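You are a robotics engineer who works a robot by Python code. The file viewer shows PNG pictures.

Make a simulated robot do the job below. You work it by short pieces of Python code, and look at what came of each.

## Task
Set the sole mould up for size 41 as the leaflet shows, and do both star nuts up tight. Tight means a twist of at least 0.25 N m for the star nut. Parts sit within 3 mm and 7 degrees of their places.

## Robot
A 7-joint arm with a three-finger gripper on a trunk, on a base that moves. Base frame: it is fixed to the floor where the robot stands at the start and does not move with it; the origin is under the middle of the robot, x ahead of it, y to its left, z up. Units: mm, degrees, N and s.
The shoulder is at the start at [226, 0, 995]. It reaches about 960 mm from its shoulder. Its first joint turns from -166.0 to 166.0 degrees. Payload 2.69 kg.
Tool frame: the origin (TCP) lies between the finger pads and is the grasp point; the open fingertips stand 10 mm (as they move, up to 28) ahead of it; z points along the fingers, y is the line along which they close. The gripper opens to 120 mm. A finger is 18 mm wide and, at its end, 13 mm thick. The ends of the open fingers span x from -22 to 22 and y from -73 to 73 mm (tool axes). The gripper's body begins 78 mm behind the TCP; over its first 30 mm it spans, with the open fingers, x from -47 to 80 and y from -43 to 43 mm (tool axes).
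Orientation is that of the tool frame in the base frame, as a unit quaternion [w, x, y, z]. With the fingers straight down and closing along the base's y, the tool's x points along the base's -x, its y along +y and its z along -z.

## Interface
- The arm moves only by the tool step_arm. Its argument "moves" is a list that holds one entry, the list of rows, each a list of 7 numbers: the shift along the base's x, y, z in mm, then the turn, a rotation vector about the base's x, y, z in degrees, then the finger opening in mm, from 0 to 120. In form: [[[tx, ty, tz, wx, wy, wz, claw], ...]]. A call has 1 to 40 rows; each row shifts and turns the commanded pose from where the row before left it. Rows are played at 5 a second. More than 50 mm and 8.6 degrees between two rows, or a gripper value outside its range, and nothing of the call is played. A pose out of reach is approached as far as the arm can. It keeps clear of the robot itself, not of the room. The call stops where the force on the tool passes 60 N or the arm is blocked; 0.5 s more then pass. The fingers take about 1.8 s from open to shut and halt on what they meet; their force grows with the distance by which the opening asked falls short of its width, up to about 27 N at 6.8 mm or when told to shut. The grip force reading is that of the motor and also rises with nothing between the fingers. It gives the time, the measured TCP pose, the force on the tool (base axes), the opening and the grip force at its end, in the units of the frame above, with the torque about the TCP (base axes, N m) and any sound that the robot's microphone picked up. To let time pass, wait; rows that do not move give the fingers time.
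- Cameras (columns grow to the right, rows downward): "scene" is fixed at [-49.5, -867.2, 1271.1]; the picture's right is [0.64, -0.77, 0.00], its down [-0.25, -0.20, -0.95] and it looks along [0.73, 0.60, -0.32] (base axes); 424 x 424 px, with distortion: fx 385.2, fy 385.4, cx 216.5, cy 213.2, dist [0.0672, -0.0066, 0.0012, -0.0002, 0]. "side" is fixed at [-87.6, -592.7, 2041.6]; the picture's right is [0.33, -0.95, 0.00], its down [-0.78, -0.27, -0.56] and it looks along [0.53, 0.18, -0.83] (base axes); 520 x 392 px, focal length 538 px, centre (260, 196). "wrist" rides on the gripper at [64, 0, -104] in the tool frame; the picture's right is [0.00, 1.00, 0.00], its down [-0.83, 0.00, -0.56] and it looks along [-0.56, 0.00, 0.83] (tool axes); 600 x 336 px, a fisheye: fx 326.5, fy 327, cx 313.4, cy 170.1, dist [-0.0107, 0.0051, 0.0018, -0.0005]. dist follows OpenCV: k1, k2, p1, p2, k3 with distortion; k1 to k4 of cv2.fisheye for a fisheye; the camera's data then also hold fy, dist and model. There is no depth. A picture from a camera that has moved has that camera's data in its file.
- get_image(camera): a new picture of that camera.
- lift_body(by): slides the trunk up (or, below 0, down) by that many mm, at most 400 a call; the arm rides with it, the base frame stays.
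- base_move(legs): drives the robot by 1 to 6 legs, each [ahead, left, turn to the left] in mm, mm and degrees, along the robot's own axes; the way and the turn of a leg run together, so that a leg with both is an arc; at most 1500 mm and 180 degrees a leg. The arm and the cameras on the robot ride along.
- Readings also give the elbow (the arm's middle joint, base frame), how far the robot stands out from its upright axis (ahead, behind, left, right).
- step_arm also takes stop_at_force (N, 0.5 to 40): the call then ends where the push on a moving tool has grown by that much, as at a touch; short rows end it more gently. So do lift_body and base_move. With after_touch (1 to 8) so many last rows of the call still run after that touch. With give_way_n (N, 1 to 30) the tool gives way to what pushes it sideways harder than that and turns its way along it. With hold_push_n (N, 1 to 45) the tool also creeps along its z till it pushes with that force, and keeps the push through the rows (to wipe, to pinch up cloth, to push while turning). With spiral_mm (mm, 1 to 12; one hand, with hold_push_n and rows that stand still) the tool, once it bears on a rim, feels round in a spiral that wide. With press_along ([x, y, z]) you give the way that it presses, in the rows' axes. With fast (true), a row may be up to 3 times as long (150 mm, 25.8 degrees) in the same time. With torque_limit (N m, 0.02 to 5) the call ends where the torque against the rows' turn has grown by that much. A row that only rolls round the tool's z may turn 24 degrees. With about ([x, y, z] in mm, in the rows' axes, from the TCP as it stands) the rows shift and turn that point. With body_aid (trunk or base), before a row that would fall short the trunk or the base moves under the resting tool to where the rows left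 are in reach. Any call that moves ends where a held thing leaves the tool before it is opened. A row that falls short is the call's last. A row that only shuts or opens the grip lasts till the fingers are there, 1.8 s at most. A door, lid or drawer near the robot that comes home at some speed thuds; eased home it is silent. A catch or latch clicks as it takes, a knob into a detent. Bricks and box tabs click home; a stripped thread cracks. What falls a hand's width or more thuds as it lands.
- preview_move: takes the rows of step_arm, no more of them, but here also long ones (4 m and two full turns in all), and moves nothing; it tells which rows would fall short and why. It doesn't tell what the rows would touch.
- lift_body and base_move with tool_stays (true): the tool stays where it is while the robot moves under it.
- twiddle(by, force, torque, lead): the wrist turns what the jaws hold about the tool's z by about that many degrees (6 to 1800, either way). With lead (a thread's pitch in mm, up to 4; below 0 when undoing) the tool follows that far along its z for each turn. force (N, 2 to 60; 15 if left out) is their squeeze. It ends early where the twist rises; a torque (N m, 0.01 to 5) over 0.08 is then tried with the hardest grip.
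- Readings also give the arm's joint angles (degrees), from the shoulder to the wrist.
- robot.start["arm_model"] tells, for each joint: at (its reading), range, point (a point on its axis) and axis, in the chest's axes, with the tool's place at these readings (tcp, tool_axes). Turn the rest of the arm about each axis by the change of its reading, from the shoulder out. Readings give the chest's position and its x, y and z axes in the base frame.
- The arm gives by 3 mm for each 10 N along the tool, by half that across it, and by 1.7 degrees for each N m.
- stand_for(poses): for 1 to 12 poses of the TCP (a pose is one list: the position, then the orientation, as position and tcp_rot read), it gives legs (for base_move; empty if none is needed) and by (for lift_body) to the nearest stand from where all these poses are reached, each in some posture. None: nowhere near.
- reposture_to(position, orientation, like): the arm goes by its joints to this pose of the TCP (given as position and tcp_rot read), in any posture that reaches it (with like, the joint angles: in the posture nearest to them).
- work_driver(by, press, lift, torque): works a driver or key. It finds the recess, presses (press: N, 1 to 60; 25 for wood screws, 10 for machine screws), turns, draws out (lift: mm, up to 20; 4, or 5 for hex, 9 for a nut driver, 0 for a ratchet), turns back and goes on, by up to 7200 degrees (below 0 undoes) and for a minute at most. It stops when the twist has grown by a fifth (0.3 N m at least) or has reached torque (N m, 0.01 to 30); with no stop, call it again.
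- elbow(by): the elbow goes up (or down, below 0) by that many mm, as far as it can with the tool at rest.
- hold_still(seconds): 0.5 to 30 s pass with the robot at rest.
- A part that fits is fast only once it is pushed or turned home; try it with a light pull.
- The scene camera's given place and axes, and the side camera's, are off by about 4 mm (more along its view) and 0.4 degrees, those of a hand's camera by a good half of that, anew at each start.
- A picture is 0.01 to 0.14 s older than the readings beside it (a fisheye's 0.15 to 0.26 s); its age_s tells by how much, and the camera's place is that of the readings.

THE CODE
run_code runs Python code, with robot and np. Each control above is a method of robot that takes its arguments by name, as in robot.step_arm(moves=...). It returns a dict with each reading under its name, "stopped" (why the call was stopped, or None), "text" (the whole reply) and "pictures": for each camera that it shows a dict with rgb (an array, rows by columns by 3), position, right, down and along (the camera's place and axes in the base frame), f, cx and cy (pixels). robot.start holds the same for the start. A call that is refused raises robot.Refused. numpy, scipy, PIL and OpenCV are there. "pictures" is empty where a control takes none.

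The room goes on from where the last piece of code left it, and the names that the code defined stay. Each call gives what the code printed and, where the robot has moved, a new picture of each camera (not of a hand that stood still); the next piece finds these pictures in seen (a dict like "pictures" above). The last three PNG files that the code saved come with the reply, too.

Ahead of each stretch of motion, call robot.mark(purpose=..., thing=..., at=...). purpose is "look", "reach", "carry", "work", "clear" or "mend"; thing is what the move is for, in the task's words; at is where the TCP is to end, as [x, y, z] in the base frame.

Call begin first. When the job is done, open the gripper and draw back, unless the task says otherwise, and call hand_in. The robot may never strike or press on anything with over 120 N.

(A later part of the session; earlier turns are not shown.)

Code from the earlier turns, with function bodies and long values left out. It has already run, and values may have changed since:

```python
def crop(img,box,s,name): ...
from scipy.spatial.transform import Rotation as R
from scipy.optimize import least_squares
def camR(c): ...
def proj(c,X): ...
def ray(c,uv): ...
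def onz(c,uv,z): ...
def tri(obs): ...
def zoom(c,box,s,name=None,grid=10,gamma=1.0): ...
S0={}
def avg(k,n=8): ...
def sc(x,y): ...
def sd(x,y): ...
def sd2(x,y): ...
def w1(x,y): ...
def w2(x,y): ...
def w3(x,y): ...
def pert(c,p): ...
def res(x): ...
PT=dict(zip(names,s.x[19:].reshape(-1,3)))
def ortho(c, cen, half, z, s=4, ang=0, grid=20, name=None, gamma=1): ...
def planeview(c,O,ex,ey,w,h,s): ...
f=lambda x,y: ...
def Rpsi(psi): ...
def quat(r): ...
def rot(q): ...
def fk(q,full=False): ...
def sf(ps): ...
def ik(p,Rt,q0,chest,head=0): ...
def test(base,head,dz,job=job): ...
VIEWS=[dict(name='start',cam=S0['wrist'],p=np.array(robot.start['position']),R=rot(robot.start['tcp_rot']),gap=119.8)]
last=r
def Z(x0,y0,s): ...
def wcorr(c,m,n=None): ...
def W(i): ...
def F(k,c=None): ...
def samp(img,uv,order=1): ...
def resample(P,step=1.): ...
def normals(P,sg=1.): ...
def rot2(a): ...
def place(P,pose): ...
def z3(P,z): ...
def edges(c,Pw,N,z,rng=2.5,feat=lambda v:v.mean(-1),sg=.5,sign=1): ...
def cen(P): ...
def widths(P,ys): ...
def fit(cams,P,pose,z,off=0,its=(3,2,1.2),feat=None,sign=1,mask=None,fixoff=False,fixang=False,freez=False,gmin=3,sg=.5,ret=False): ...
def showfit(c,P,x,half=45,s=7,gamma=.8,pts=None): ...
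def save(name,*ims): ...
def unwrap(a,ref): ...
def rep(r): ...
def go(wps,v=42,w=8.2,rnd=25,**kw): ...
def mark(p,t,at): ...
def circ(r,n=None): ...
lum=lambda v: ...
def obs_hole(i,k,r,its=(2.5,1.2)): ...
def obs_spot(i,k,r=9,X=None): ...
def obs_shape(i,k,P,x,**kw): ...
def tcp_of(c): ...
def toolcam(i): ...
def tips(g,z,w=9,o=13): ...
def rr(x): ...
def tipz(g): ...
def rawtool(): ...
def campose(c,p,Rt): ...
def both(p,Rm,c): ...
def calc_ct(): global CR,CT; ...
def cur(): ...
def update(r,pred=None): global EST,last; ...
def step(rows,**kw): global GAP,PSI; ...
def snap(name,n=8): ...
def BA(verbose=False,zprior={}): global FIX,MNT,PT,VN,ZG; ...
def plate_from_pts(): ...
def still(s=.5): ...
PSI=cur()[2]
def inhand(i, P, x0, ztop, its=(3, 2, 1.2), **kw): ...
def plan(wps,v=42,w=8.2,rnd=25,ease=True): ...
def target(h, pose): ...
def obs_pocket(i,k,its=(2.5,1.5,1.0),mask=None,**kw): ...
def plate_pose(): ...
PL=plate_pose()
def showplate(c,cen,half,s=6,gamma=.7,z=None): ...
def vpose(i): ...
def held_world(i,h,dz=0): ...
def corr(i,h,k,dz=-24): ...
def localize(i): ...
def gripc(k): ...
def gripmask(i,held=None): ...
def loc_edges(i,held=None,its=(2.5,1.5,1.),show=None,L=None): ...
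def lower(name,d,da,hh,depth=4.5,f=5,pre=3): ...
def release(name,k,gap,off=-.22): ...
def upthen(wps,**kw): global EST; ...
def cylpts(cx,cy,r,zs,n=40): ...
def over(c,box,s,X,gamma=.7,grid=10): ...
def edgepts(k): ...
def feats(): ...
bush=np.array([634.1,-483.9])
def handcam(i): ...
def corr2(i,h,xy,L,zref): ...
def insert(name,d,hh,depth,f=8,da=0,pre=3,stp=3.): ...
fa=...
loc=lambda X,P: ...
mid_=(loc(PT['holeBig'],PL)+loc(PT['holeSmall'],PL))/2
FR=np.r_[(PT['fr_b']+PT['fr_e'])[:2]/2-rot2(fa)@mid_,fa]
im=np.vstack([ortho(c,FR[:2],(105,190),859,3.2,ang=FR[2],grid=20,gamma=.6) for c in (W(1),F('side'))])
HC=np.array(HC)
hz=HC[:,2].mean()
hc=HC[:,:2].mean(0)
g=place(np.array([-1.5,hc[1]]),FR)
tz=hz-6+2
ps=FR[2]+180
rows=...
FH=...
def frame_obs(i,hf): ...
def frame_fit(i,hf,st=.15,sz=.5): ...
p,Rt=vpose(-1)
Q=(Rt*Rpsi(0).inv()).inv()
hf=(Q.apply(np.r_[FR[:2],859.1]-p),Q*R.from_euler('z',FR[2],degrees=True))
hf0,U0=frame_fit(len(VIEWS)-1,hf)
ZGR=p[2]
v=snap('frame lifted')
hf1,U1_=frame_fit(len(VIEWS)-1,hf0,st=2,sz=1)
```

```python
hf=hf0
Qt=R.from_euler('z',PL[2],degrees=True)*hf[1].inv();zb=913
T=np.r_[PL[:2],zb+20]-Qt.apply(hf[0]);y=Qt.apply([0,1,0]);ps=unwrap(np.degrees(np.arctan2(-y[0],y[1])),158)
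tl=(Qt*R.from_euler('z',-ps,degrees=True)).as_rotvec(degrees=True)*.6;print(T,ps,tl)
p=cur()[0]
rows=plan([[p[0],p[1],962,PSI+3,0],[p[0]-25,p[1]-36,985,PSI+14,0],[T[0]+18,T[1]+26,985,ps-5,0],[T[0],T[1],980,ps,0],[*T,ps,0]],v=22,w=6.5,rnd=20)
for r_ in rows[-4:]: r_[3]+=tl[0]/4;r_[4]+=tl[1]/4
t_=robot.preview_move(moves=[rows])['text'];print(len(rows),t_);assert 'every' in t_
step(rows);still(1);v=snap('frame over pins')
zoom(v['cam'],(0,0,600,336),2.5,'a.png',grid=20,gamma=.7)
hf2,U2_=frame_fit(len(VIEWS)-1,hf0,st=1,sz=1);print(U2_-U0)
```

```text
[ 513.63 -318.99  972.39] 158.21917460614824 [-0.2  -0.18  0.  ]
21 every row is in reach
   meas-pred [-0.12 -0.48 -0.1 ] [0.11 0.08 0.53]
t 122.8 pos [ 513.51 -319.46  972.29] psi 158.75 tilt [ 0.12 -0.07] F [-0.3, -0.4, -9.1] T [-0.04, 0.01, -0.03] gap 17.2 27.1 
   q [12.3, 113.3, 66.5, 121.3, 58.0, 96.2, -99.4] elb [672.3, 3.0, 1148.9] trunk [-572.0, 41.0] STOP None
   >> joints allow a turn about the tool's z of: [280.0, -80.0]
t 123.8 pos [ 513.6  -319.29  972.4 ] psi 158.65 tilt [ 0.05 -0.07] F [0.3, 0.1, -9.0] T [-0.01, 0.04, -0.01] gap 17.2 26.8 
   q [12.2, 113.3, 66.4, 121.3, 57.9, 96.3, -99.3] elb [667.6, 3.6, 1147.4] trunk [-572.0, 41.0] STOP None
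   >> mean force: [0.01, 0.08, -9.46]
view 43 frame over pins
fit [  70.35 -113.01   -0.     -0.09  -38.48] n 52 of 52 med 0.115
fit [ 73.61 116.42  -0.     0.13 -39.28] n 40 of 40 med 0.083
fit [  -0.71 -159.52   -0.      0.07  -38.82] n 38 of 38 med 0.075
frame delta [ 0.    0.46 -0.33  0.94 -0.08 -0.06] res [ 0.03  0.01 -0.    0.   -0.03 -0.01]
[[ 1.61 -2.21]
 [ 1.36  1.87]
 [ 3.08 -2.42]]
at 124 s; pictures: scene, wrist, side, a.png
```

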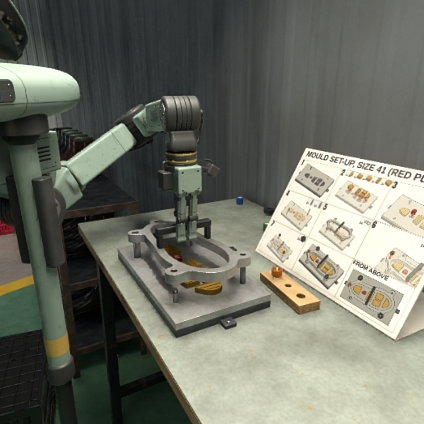

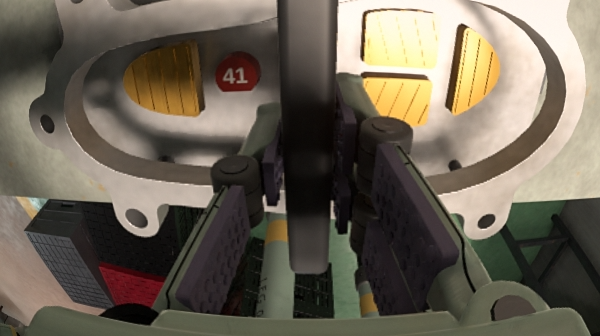

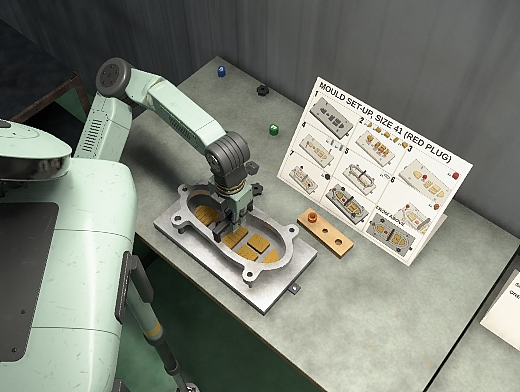

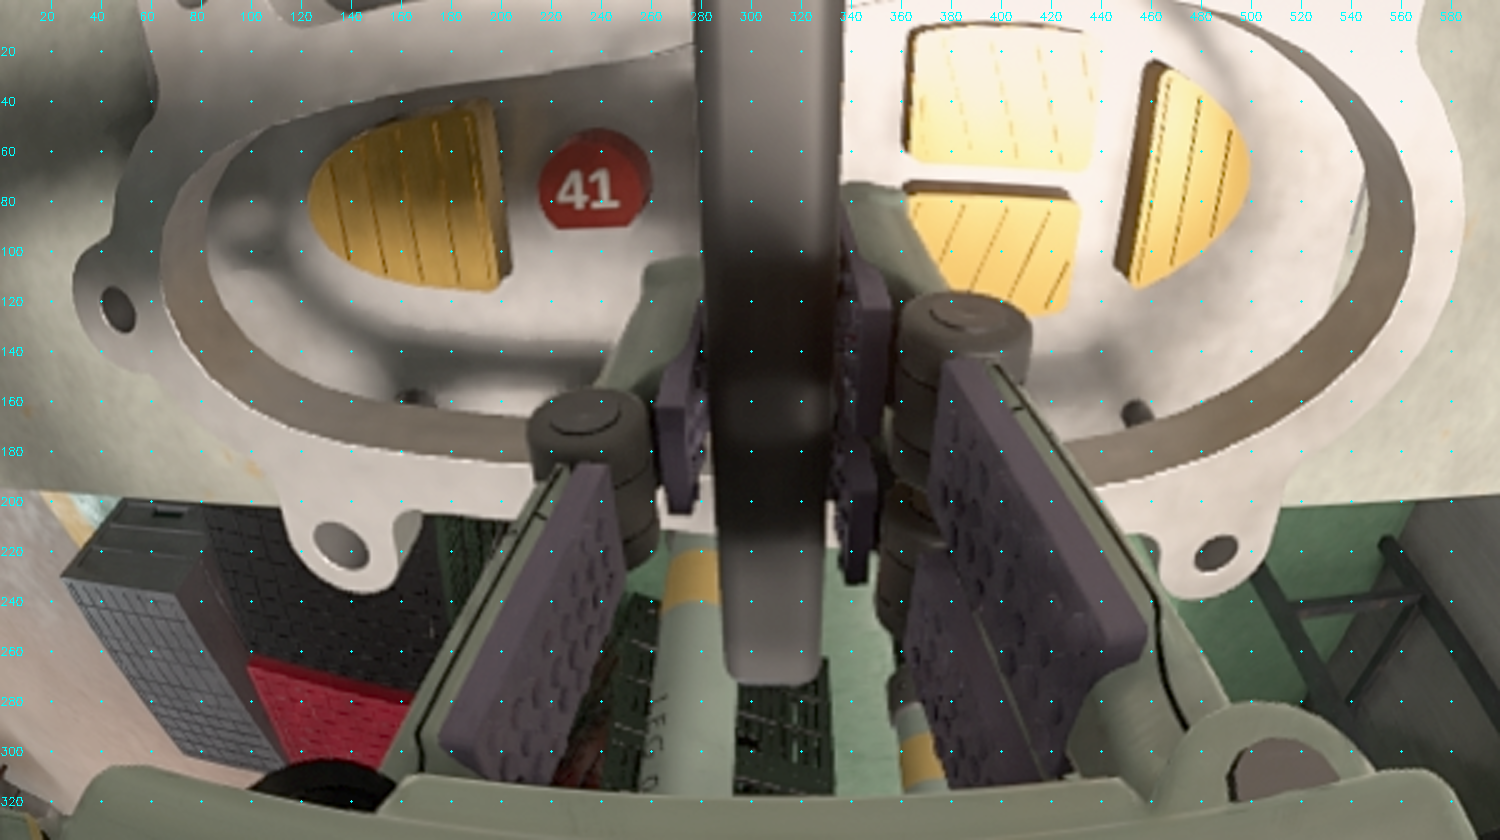

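```python
i=len(VIEWS)-1
loc_edges(i,L=[f for f in feats() if f[0] in ('heel','plug','far','near','toe')],show='b.png')
hf2,_=frame_fit(i,hf2,st=1,sz=1)
def frame_world(i,hf):
    p,Rt=vpose(i);Q=Rt*Rpsi(0).inv();return p+Q.apply(hf[0]),Q*hf[1],p
FH['fr_e']=(loc(PT['holeSmall'],PL),6.5)
def frame_report(i,hf):
    o,Rf,p=frame_world(i,hf)
    for k in ['fr_b','fr_e','fr_a','fr_d']:
        X=o+Rf.apply(np.r_[FH[k][0],-20]);print(k,'err',X[:2]-place(FH[k][0],PL),'z %.1f'%X[2])
    w=(R.from_euler('z',PL[2],degrees=True)*Rf.inv());print('turn',w.as_rotvec(degrees=True))
    o2=p+w.apply(o-p);d=PL[:2]-o2[:2];print('shift',d,'bottom z',o2[2]-20);return d,w.as_rotvec(degrees=True),o2[2]-20
d,w,zb=frame_report(i,hf2)
o,Rf,p=frame_world(i,hf2)
S2={k:avg(k,2) for k in ['scene','side']}
X=np.vstack([o+Rf.apply(z3(circ(r_,24)+c_,0)) for c_,r_ in FH.values()]+[cylpts(*PT['holeSmall'][:2],5.8,[869,905],16),cylpts(*PT['holeBig'][:2],7.8,[869,905],16)])
save('a.png',over(F('side',S2['side']),np.array((165,175,310,295)),9,X))
save('c.png',over(F('scene',S2['scene']),np.array((120,210,260,310)),10,X))
```

```text
loc 43 [-0.43  0.44 -0.35  0.09  0.02  0.16] pts 586 med px 0.34
fit [  72.25 -114.68   -0.      0.03  -40.52] n 52 of 52 med 0.114
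fit [ 71.98 115.02  -0.     0.06 -37.56] n 40 of 40 med 0.092
fit [   0.54 -162.86   -0.      0.2   -41.75] n 38 of 38 med 0.102
frame delta [-0.02 -0.08 -0.02  0.03 -0.02  0.02] res [ 0. -0.  0.  0. -0.  0.]
fr_b err [-2.41 -0.42] z 911.5
fr_e err [0.2  0.15] z 913.2
fr_a err [-1.92  0.87] z 910.3
fr_d err [-0.33 -1.21] z 914.5
turn [ 0.52 -0.72 -0.55]
shift [ 0.37 -0.37] bottom z 912.4332217577547
at 124 s; pictures: b.png, a.png, c.png
```

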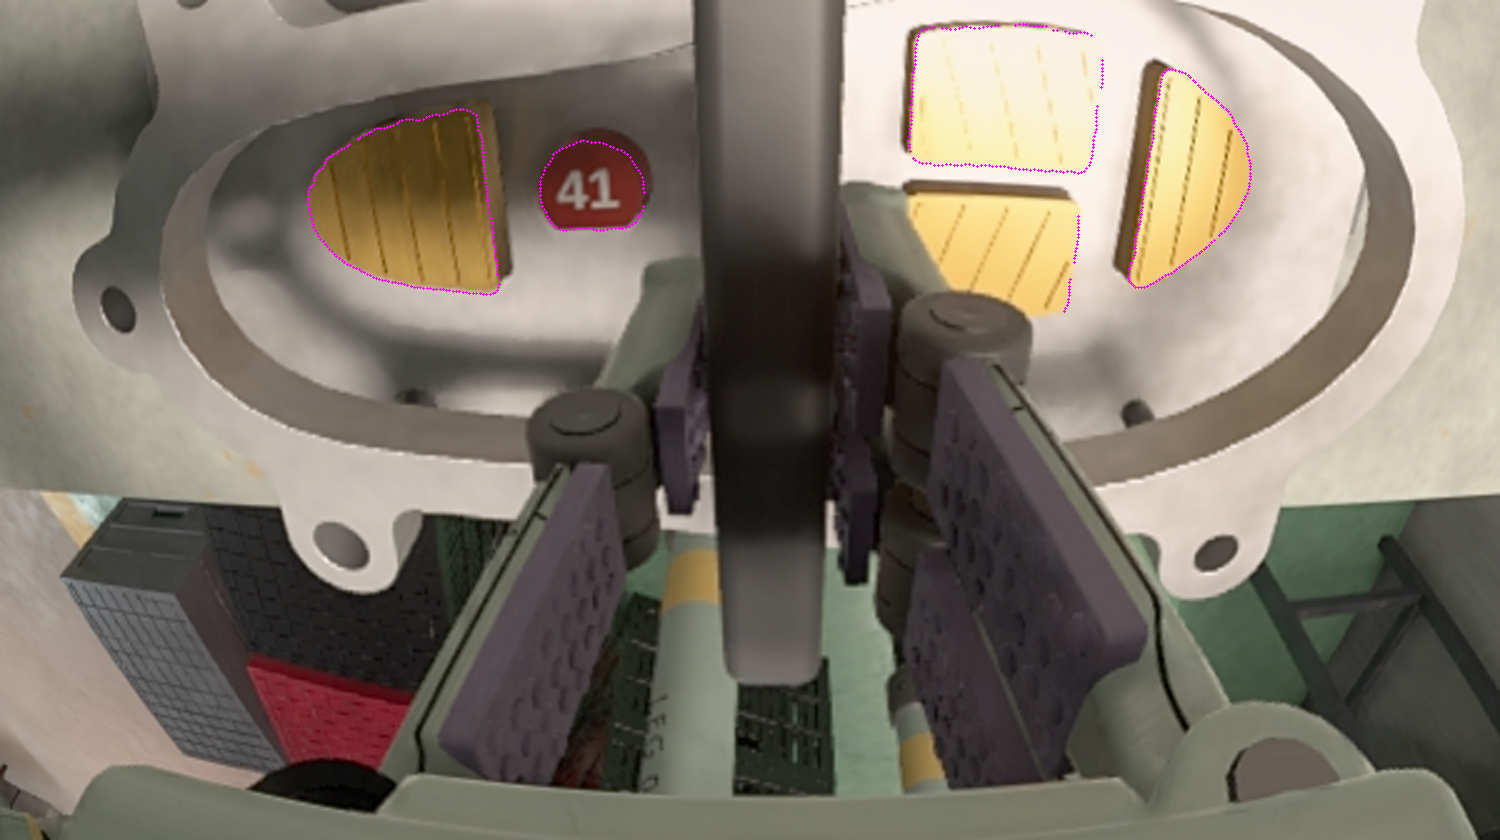

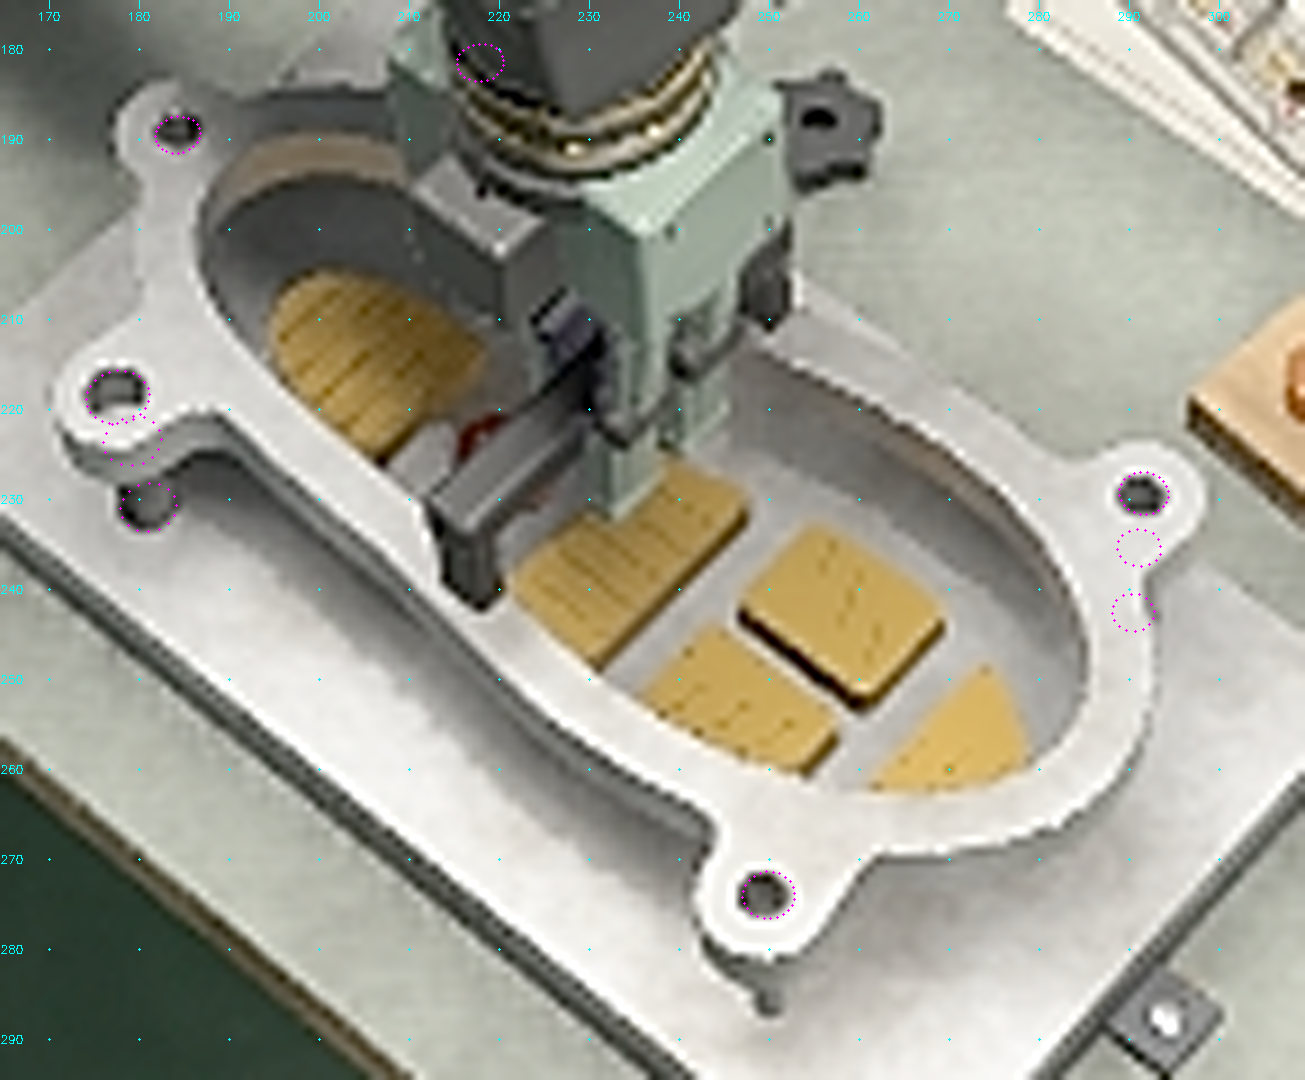

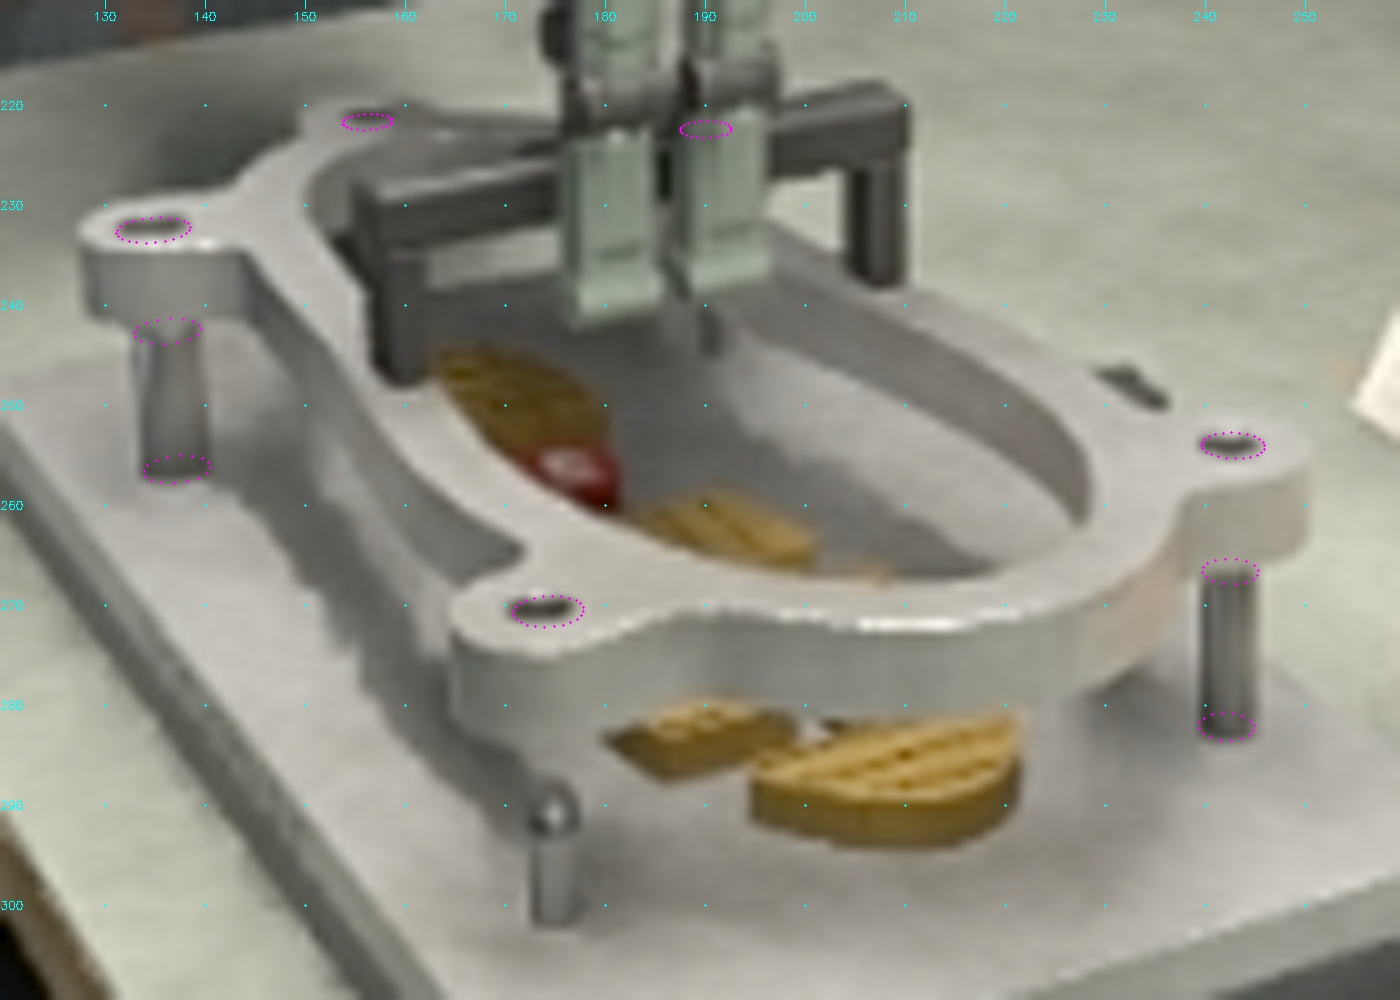

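```python
step([[d[0],d[1],-2,w[0],w[1],w[2]*.85,0]]);still();v=snap('frame over pins 2');i=len(VIEWS)-1
INS=lambda:[f for f in feats() if f[0] in ('heel','plug','far','near','toe')]
loc_edges(i,L=INS());hf2,_=frame_fit(i,hf2,st=1,sz=1);d,w,zb=frame_report(i,hf2)
```

```text
meas-pred [-1.57 -0.47  0.45] [ 0.1   0.01 -0.17]
t 124.2 pos [ 513.1  -319.92  970.64] psi 158.10 tilt [0.77 0.49] F [-0.2, 0.1, -9.8] T [-0.03, 0.03, 0.02] gap 17.2 27.3 
   q [12.8, 113.6, 67.0, 121.3, 58.3, 96.5, -99.1] elb [668.9, -1.0, 1152.6] trunk [-572.0, 41.0] STOP None
   >> joints allow a turn about the tool's z of: [280.0, -80.0]
t 124.7 pos [ 512.54 -319.73  970.91] psi 158.04 tilt [0.68 0.54] F [0.3, 0.1, -9.5] T [-0.05, 0.02, 0.01] gap 17.2 26.7 
   q [12.7, 113.6, 66.9, 121.4, 58.3, 96.5, -99.1] elb [666.4, 0.8, 1151.3] trunk [-572.0, 41.0] STOP None
   >> mean force: [0.38, 0.24, -9.1]
view 44 frame over pins 2
loc 44 [ 0.28  0.61 -0.79  0.1  -0.06  0.14] pts 607 med px 0.43
fit [  72.3  -114.72   -0.      0.03  -40.57] n 52 of 52 med 0.112
fit [ 71.89 114.96   0.     0.04 -37.49] n 40 of 40 med 0.091
fit [   0.58 -162.99   -0.      0.21  -41.85] n 38 of 38 med 0.097
frame delta [-0.01  0.01 -0.   -0.01 -0.   -0.  ] res [ 0. -0.  0.  0. -0.  0.]
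fr_b err [-0.36  0.3 ] z 910.7
fr_e err [-0.79  0.21] z 910.1
fr_a err [-0.44  0.09] z 910.6
fr_d err [-0.7   0.44] z 910.3
turn [-0.12 -0.01  0.09]
shift [ 0.56 -0.14] bottom z 910.4339980716501
at 125 s; pictures: scene, wrist, side
```

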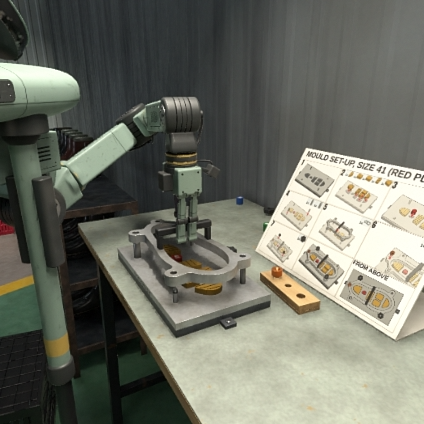

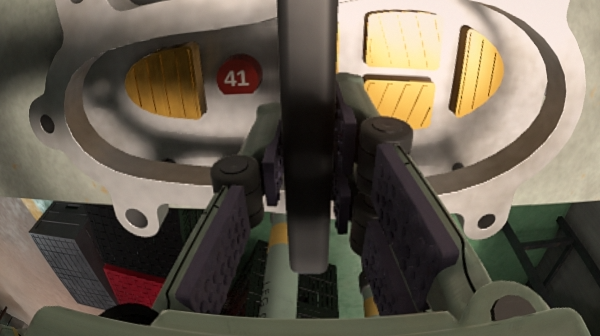

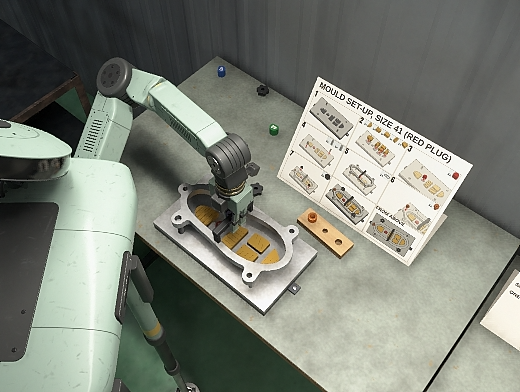

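```python
step([[.3,-.1,-2,0,0,0,0]]+[[0,0,-2.5,0,0,0,0]]*4,stop_at_force=4);still();v=snap('frame on pins');i=len(VIEWS)-1
loc_edges(i,L=INS());hf2,_=frame_fit(i,hf2,st=1.5,sz=1);d,w,zb=frame_report(i,hf2)
S2={k:avg(k,2) for k in ['scene']}
save('c.png',zoom(S2['scene'],(120,210,260,310),9,None,grid=0,gamma=.8))
```

```text
meas-pred [-0.29  0.34  1.  ] [ 0.01 -0.   -0.01]
t 126.1 pos [ 512.69 -319.64  959.46] psi 158.03 tilt [0.69 0.54] F [0.3, -0.9, -9.8] T [-0.06, 0.05, -0.01] gap 17.2 26.5 
   q [12.7, 113.1, 68.2, 122.4, 59.3, 95.4, -99.4] elb [673.9, -0.2, 1148.0] trunk [-572.0, 41.0] STOP None
   >> joints allow a turn about the tool's z of: [280.0, -80.0]
t 126.6 pos [ 512.62 -319.49  960.1 ] psi 158.01 tilt [0.69 0.55] F [0.0, -0.5, -9.3] T [-0.04, 0.0, 0.02] gap 17.2 27.2 
   q [12.7, 113.1, 68.2, 122.3, 59.3, 95.4, -99.4] elb [673.9, -0.2, 1148.0] trunk [-572.0, 41.0] STOP None
   >> mean force: [0.18, 0.11, -9.18]
view 45 frame on pins
loc 45 [ 0.41  0.09 -1.04  0.05 -0.08  0.15] pts 579 med px 0.49
fit [  72.29 -114.69    0.      0.02  -40.56] n 52 of 52 med 0.15
fit [ 71.9  114.99   0.     0.04 -37.5 ] n 40 of 40 med 0.087
fit [   0.58 -162.99    0.      0.2   -41.84] n 38 of 38 med 0.095
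frame delta [-0.    0.02  0.02 -0.    0.02 -0.  ] res [-0.  0. -0. -0.  0. -0.]
fr_b err [-0.09 -0.15] z 899.5
fr_e err [-0.55 -0.25] z 899.2
fr_a err [-0.18 -0.38] z 899.5
fr_d err [-0.45 -0.  ] z 899.2
turn [-0.07  0.03  0.1 ]
shift [0.35 0.27] bottom z 899.3631329502929
at 127 s; pictures: scene, wrist, side, c.png
```

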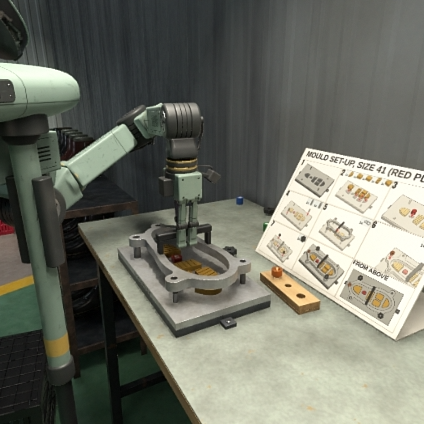

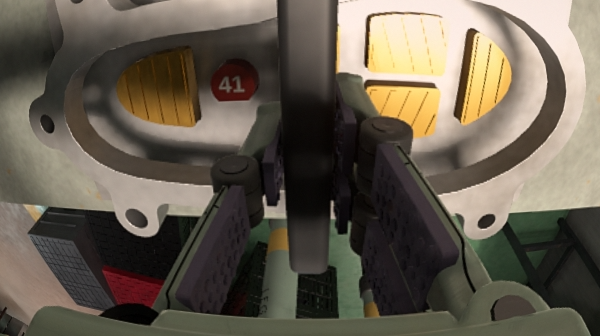

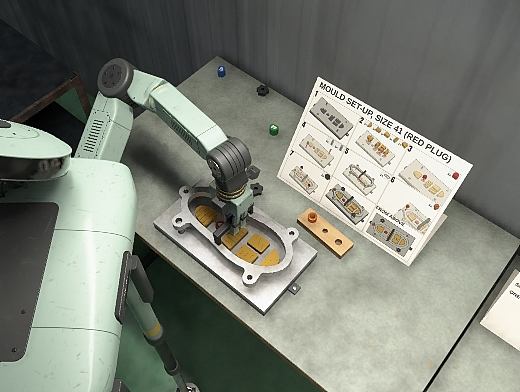

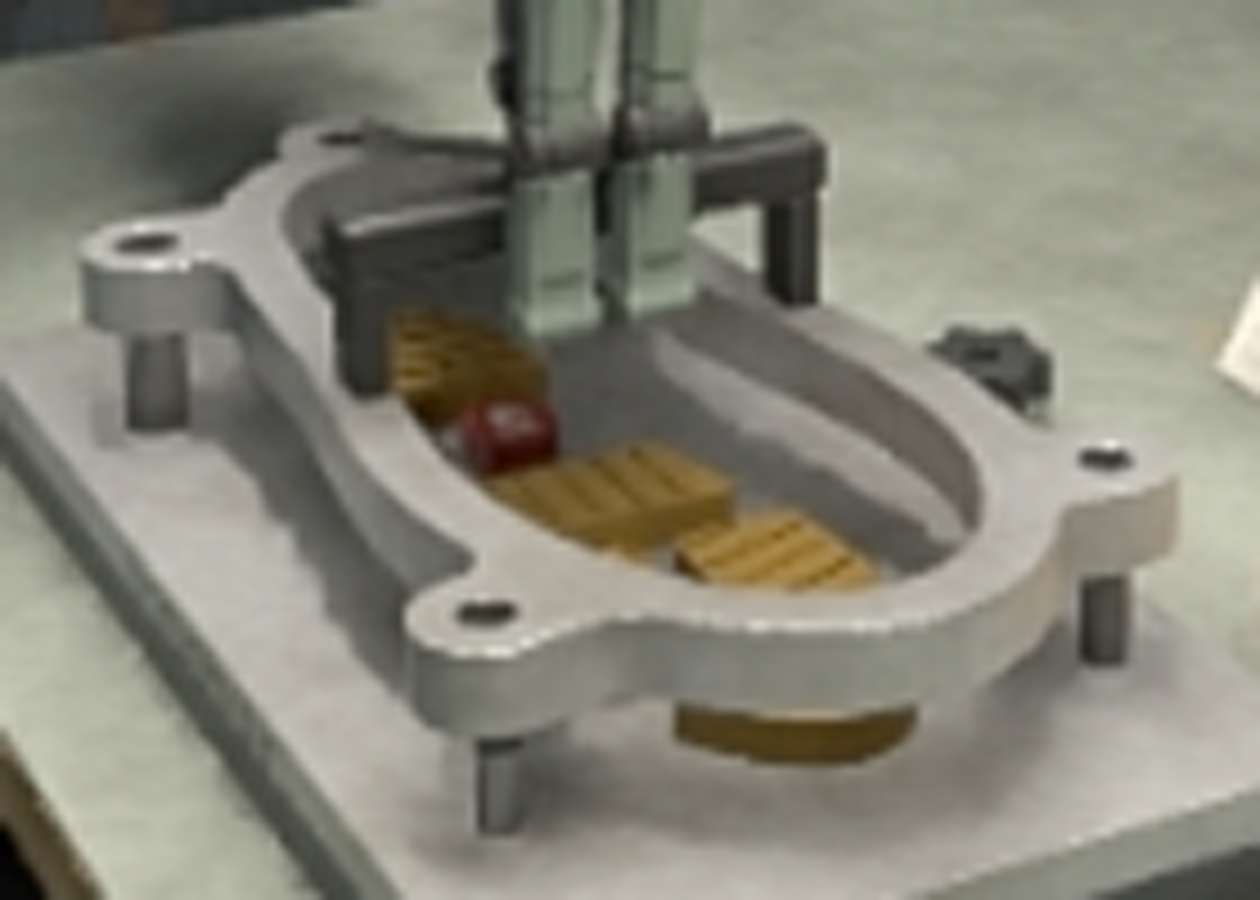

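```python
step([[0,0,-4,0,0,0,0]]*7+[[0,0,-2.5,0,0,0,0]]*4,stop_at_force=13);still();v=snap('frame down');i=len(VIEWS)-1
loc_edges(i,L=INS());hf2,_=frame_fit(i,hf2,st=1.5,sz=1);d,w,zb=frame_report(i,hf2)
S2={k:avg(k,2) for k in ['scene']}
save('c.png',zoom(S2['scene'],(120,210,260,310),9,None,grid=0,gamma=.8))
zoom(v['cam'],(0,0,600,336),2.5,'a.png',grid=20,gamma=.8)
```

```text
t 129.4 pos [ 513.99 -319.43  928.56] psi 158.08 tilt [0.69 0.56] F [0.1, -0.5, -8.1] T [0.0, -0.13, 0.06] gap 17.2 27.0 
   q [12.9, 110.5, 71.4, 125.1, 63.0, 93.3, -100.6] elb [677.0, -1.0, 1133.2] trunk [-573.0, 40.0] STOP stopped in row 11: the force on the tool changed by as much as was asked; the commanded pose now lies on the row's line, as far along as the tool got
   >> joints allow a turn about the tool's z of: [280.0, -70.0]
   >> stopped in row 11: the force on the tool changed by as much as was asked; the commanded pose now lies on the row's line, as far along as the tool got
t 129.9 pos [ 514.1  -319.31  928.56] psi 158.07 tilt [0.69 0.56] F [0.1, 0.9, -8.3] T [-0.08, 0.04, 0.01] gap 17.2 27.1 
   q [12.9, 110.5, 71.4, 125.1, 63.1, 93.3, -100.6] elb [677.9, -4.7, 1132.6] trunk [-573.0, 40.0] STOP None
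   >> mean force: [0.06, 0.0, -9.16]
view 46 frame down
loc 46 [-0.08  0.29 -0.83  0.08 -0.03  0.18] pts 577 med px 0.43
fit [  72.74 -114.86    0.      0.35  -40.55] n 36 of 52 med 0.088
fit [ 71.85 115.34   0.     0.24 -37.5 ] n 36 of 40 med 0.024
fit [   0.69 -162.61   -0.      0.15  -41.81] n 38 of 38 med 0.1
frame delta [-0.08 -0.07 -0.33  0.01 -0.5   0.12] res [ 0.01 -0.02  0.01  0.01 -0.02  0.01]
fr_b err [0.21 0.29] z 868.7
fr_e err [0.75 0.41] z 866.8
fr_a err [0.31 0.56] z 867.3
fr_d err [0.64 0.12] z 868.3
turn [-0.29 -0.48 -0.12]
shift [-0.98 -0.03] bottom z 867.7818291344171
at 130 s; pictures: scene, wrist, side, c.png, a.png
```

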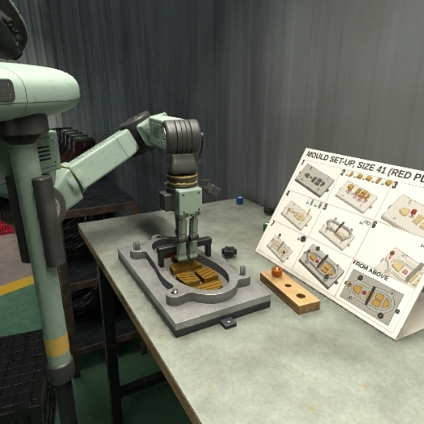

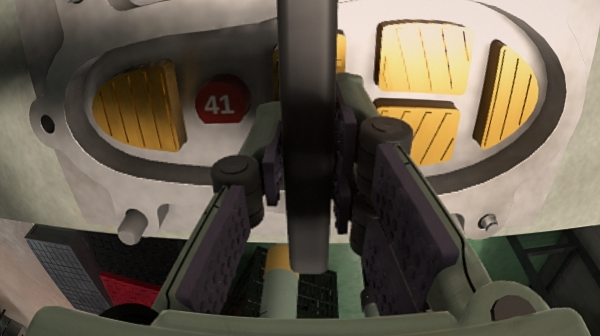

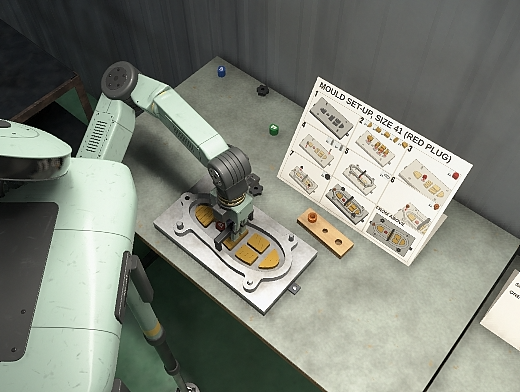

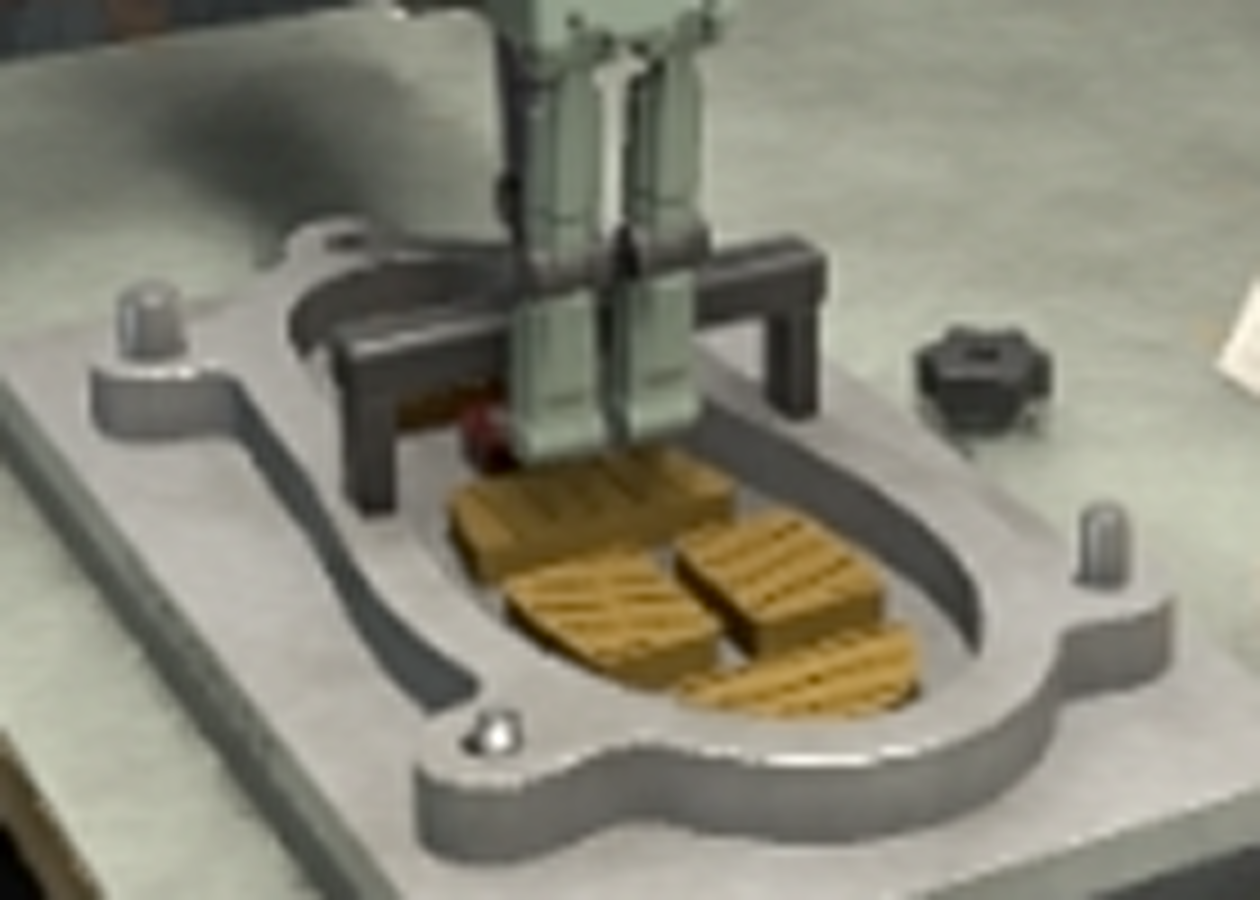

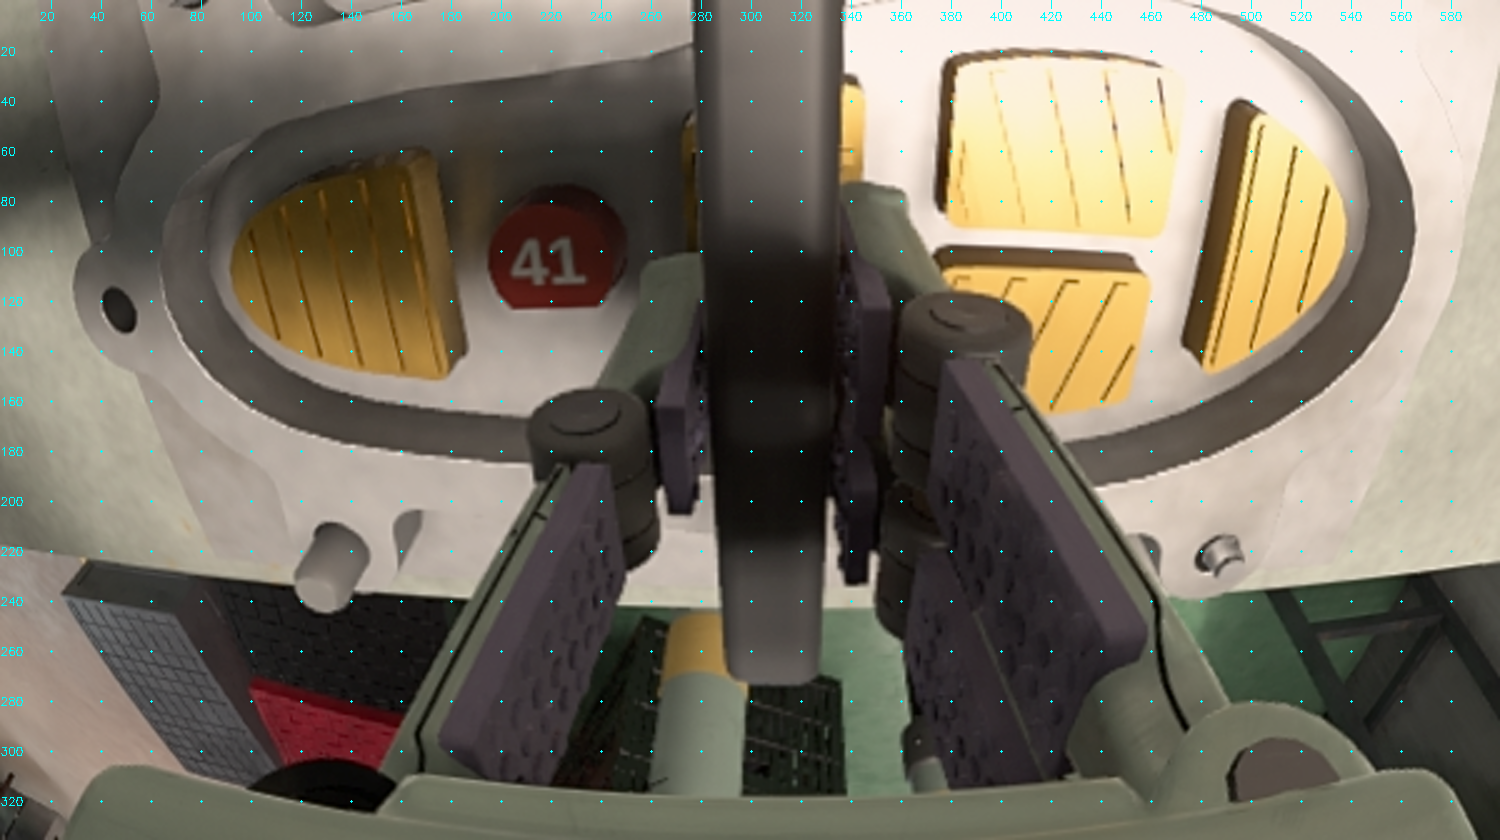

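```python
p=cur()[0];mark('clear','frame',[p[0],p[1],975])
step([[0,0,-1,0,0,0,0],[0,0,0,0,0,0,38]])
ps=158.4;ty=rot2(ps)@[0,1.];g=bush-.3*ty;tz=892.5
mark('reach','orange bush',[*g,tz])
rows=upthen([[p[0],p[1],970,ps,38],[p[0]+22,p[1]-26,980,ps,38],[g[0]-14,g[1]+30,945,ps,38],[*g,920,ps,38],[*g,tz,ps,38]],v=40,rnd=16)
step(rows);still();v=snap('bush around')
c=handcam(-1);p=cur()[0]
xb_=fit(c,circ(11.6),[0,0,0],876-p[2],0,its=(3,2,1.2),fixang=True)
save('a.png',showfit(c,circ(11.6),xb_,30,10))
```

```text
meas-pred [-1.37 -0.66 -0.23] [ 0.02  0.01 -0.01]
t 130.8 pos [ 513.35 -319.67  927.44] psi 158.06 tilt [0.69 0.57] F [0.3, 0.0, -0.1] T [0.01, 0.0, -0.01] gap 37.9 0.1 
   q [13.1, 110.4, 71.7, 125.2, 63.2, 93.1, -100.7] elb [677.5, -2.4, 1133.3] trunk [-573.0, 40.0] STOP None
   >> joints allow a turn about the tool's z of: [280.0, -70.0]
11 every row is in reach
   meas-pred [ 0.15 -0.25 -1.99] [ 0.09  0.04 -0.22]
t 133.4 pos [ 634.29 -483.76  891.41] psi 158.29 tilt [-0.02  0.05] F [0.2, -0.2, -0.2] T [0.01, 0.01, 0.03] gap 37.9 0.0 
   q [33.7, 105.8, 87.4, 86.0, 74.4, 93.7, -79.1] elb [670.7, -124.0, 1095.4] trunk [-573.0, 40.0] STOP None
   >> joints allow a turn about the tool's z of: [250.0, -100.0]
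t 133.9 pos [ 634.23 -483.86  890.93] psi 158.19 tilt [-0.09  0.  ] F [0.1, -0.4, 0.3] T [0.0, -0.01, -0.01] gap 37.9 0.0 
   q [33.6, 105.8, 87.3, 86.1, 74.4, 93.6, -79.2] elb [670.7, -124.0, 1095.4] trunk [-573.0, 40.0] STOP None
   >> mean force: [0.11, 0.37, 0.05]
view 47 bush around
fit [ -0.27   2.08   0.    -0.07 -14.93] n 70 of 72 med 0.098
at 134 s; pictures: scene, wrist, side, a.png
```

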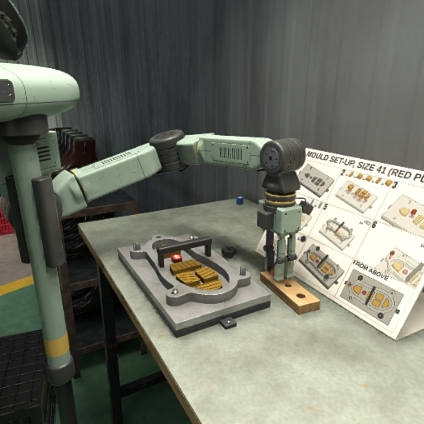

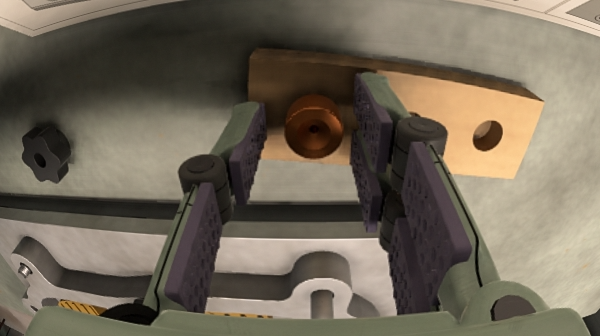

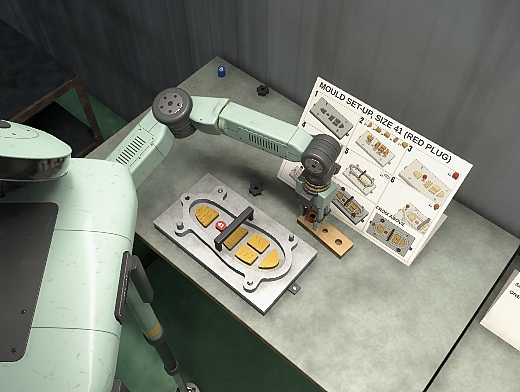

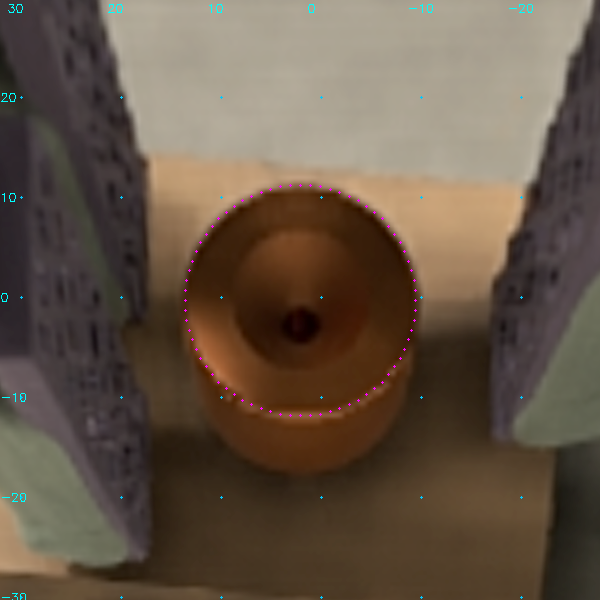

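```python
dd=ty*1.3
step([[dd[0],dd[1],1.2,0,0,0,30],[0,0,0,0,0,0,15]])
v=snap('bush grip');ZGR=cur()[0][2]
assert 20<last['finger_gap']<25
hb=fit(handcam(-1),circ(11.55),[0,.3,0],876-ZGR,0,its=(2,1.2),fixang=True)
tb=place(FH['fr_c'][0],PL);t=tb-rot2(ps)@hb[:2];p=cur()[0];print(tb)
mark('carry','orange bush',[*t,ZGR+27])
rows=upthen([[p[0],p[1],ZGR+40,ps,15],[p[0]+2,p[1]+40,ZGR+66,ps,15],[632,-300,ZGR+68,ps,15],[t[0]+12,t[1]-24,ZGR+68,ps,15],[*t,ZGR+62,ps,15],[*t,ZGR+52,ps,15]],v=34,rnd=16)
step(rows);still();v=snap('bush over hole')
hb=fit(handcam(-1),circ(11.55),hb[:3],hb[4],0,its=(2,1.2),fixang=True)
HOLES={}
loc_edges(-1,(circ(12),hb,31),L=INS(),show='b.png')
d,hh=corr2(-1,hb,tb,31,889)
X=np.vstack([cylpts(*tb,6.3,[889]),cylpts(*held_world(-1,hb,-31)[0][:2],5.5,[held_world(-1,hb,-31)[0][2]])])
S2={k:avg(k,2) for k in ['scene']}
save('a.png',over(W(-1),np.array((250,60,370,200)),6,X,gamma=.55),over(F('scene',S2['scene']),np.array((130,205,190,265)),14,X))
```

```text
meas-pred [-0.49  0.44  1.49] [ 0.02 -0.12 -0.03]
t 135.1 pos [ 633.48 -484.83  892.95] psi 158.17 tilt [-0.03  0.01] F [1.0, -0.7, 0.0] T [0.0, -0.02, 0.01] gap 23.1 25.9 
   q [33.8, 105.9, 87.3, 85.8, 74.4, 93.8, -79.2] elb [668.1, -127.4, 1095.3] trunk [-573.0, 40.0] STOP None
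   >> joints allow a turn about the tool's z of: [250.0, -100.0]
view 48 bush grip
fit [  0.74   0.27  -0.     0.01 -16.95] n 66 of 72 med 0.113
[ 573.81 -167.25]
15 every row is in reach
   meas-pred [ 0.75  1.4  -0.07] [-0.01 -0.01  0.18]
t 138.6 pos [ 575.01 -166.5   944.92] psi 158.49 tilt [ 0.   -0.01] F [0.0, 0.9, -0.7] T [0.03, 0.0, -0.02] gap 23.1 26.6 
   q [-19.1, 104.6, 59.8, 135.8, 57.9, 99.1, -82.4] elb [630.7, 182.9, 1107.1] trunk [-573.0, 40.0] STOP None
   >> joints allow a turn about the tool's z of: [260.0, -100.0]
t 139.1 pos [ 575.45 -165.96  944.93] psi 158.60 tilt [ 0.02 -0.02] F [-0.6, 0.1, -0.7] T [-0.02, -0.01, 0.02] gap 23.1 26.3 
   q [-19.1, 104.6, 59.8, 135.8, 58.0, 99.1, -82.4] elb [629.9, 186.5, 1103.9] trunk [-573.0, 40.0] STOP None
   >> mean force: [0.23, -0.16, -0.43]
view 49 bush over hole
fit [  0.38   0.31  -0.     0.25 -16.95] n 69 of 72 med 0.1
loc 49 [-0.29  0.46 -0.23  0.06  0.   -0.01] pts 239 med px 0.42
bottom [ 574.71 -165.49  896.77] above 7.8 corr [-0.9  -1.76]
at 139 s; pictures: scene, wrist, side, b.png, a.png
```

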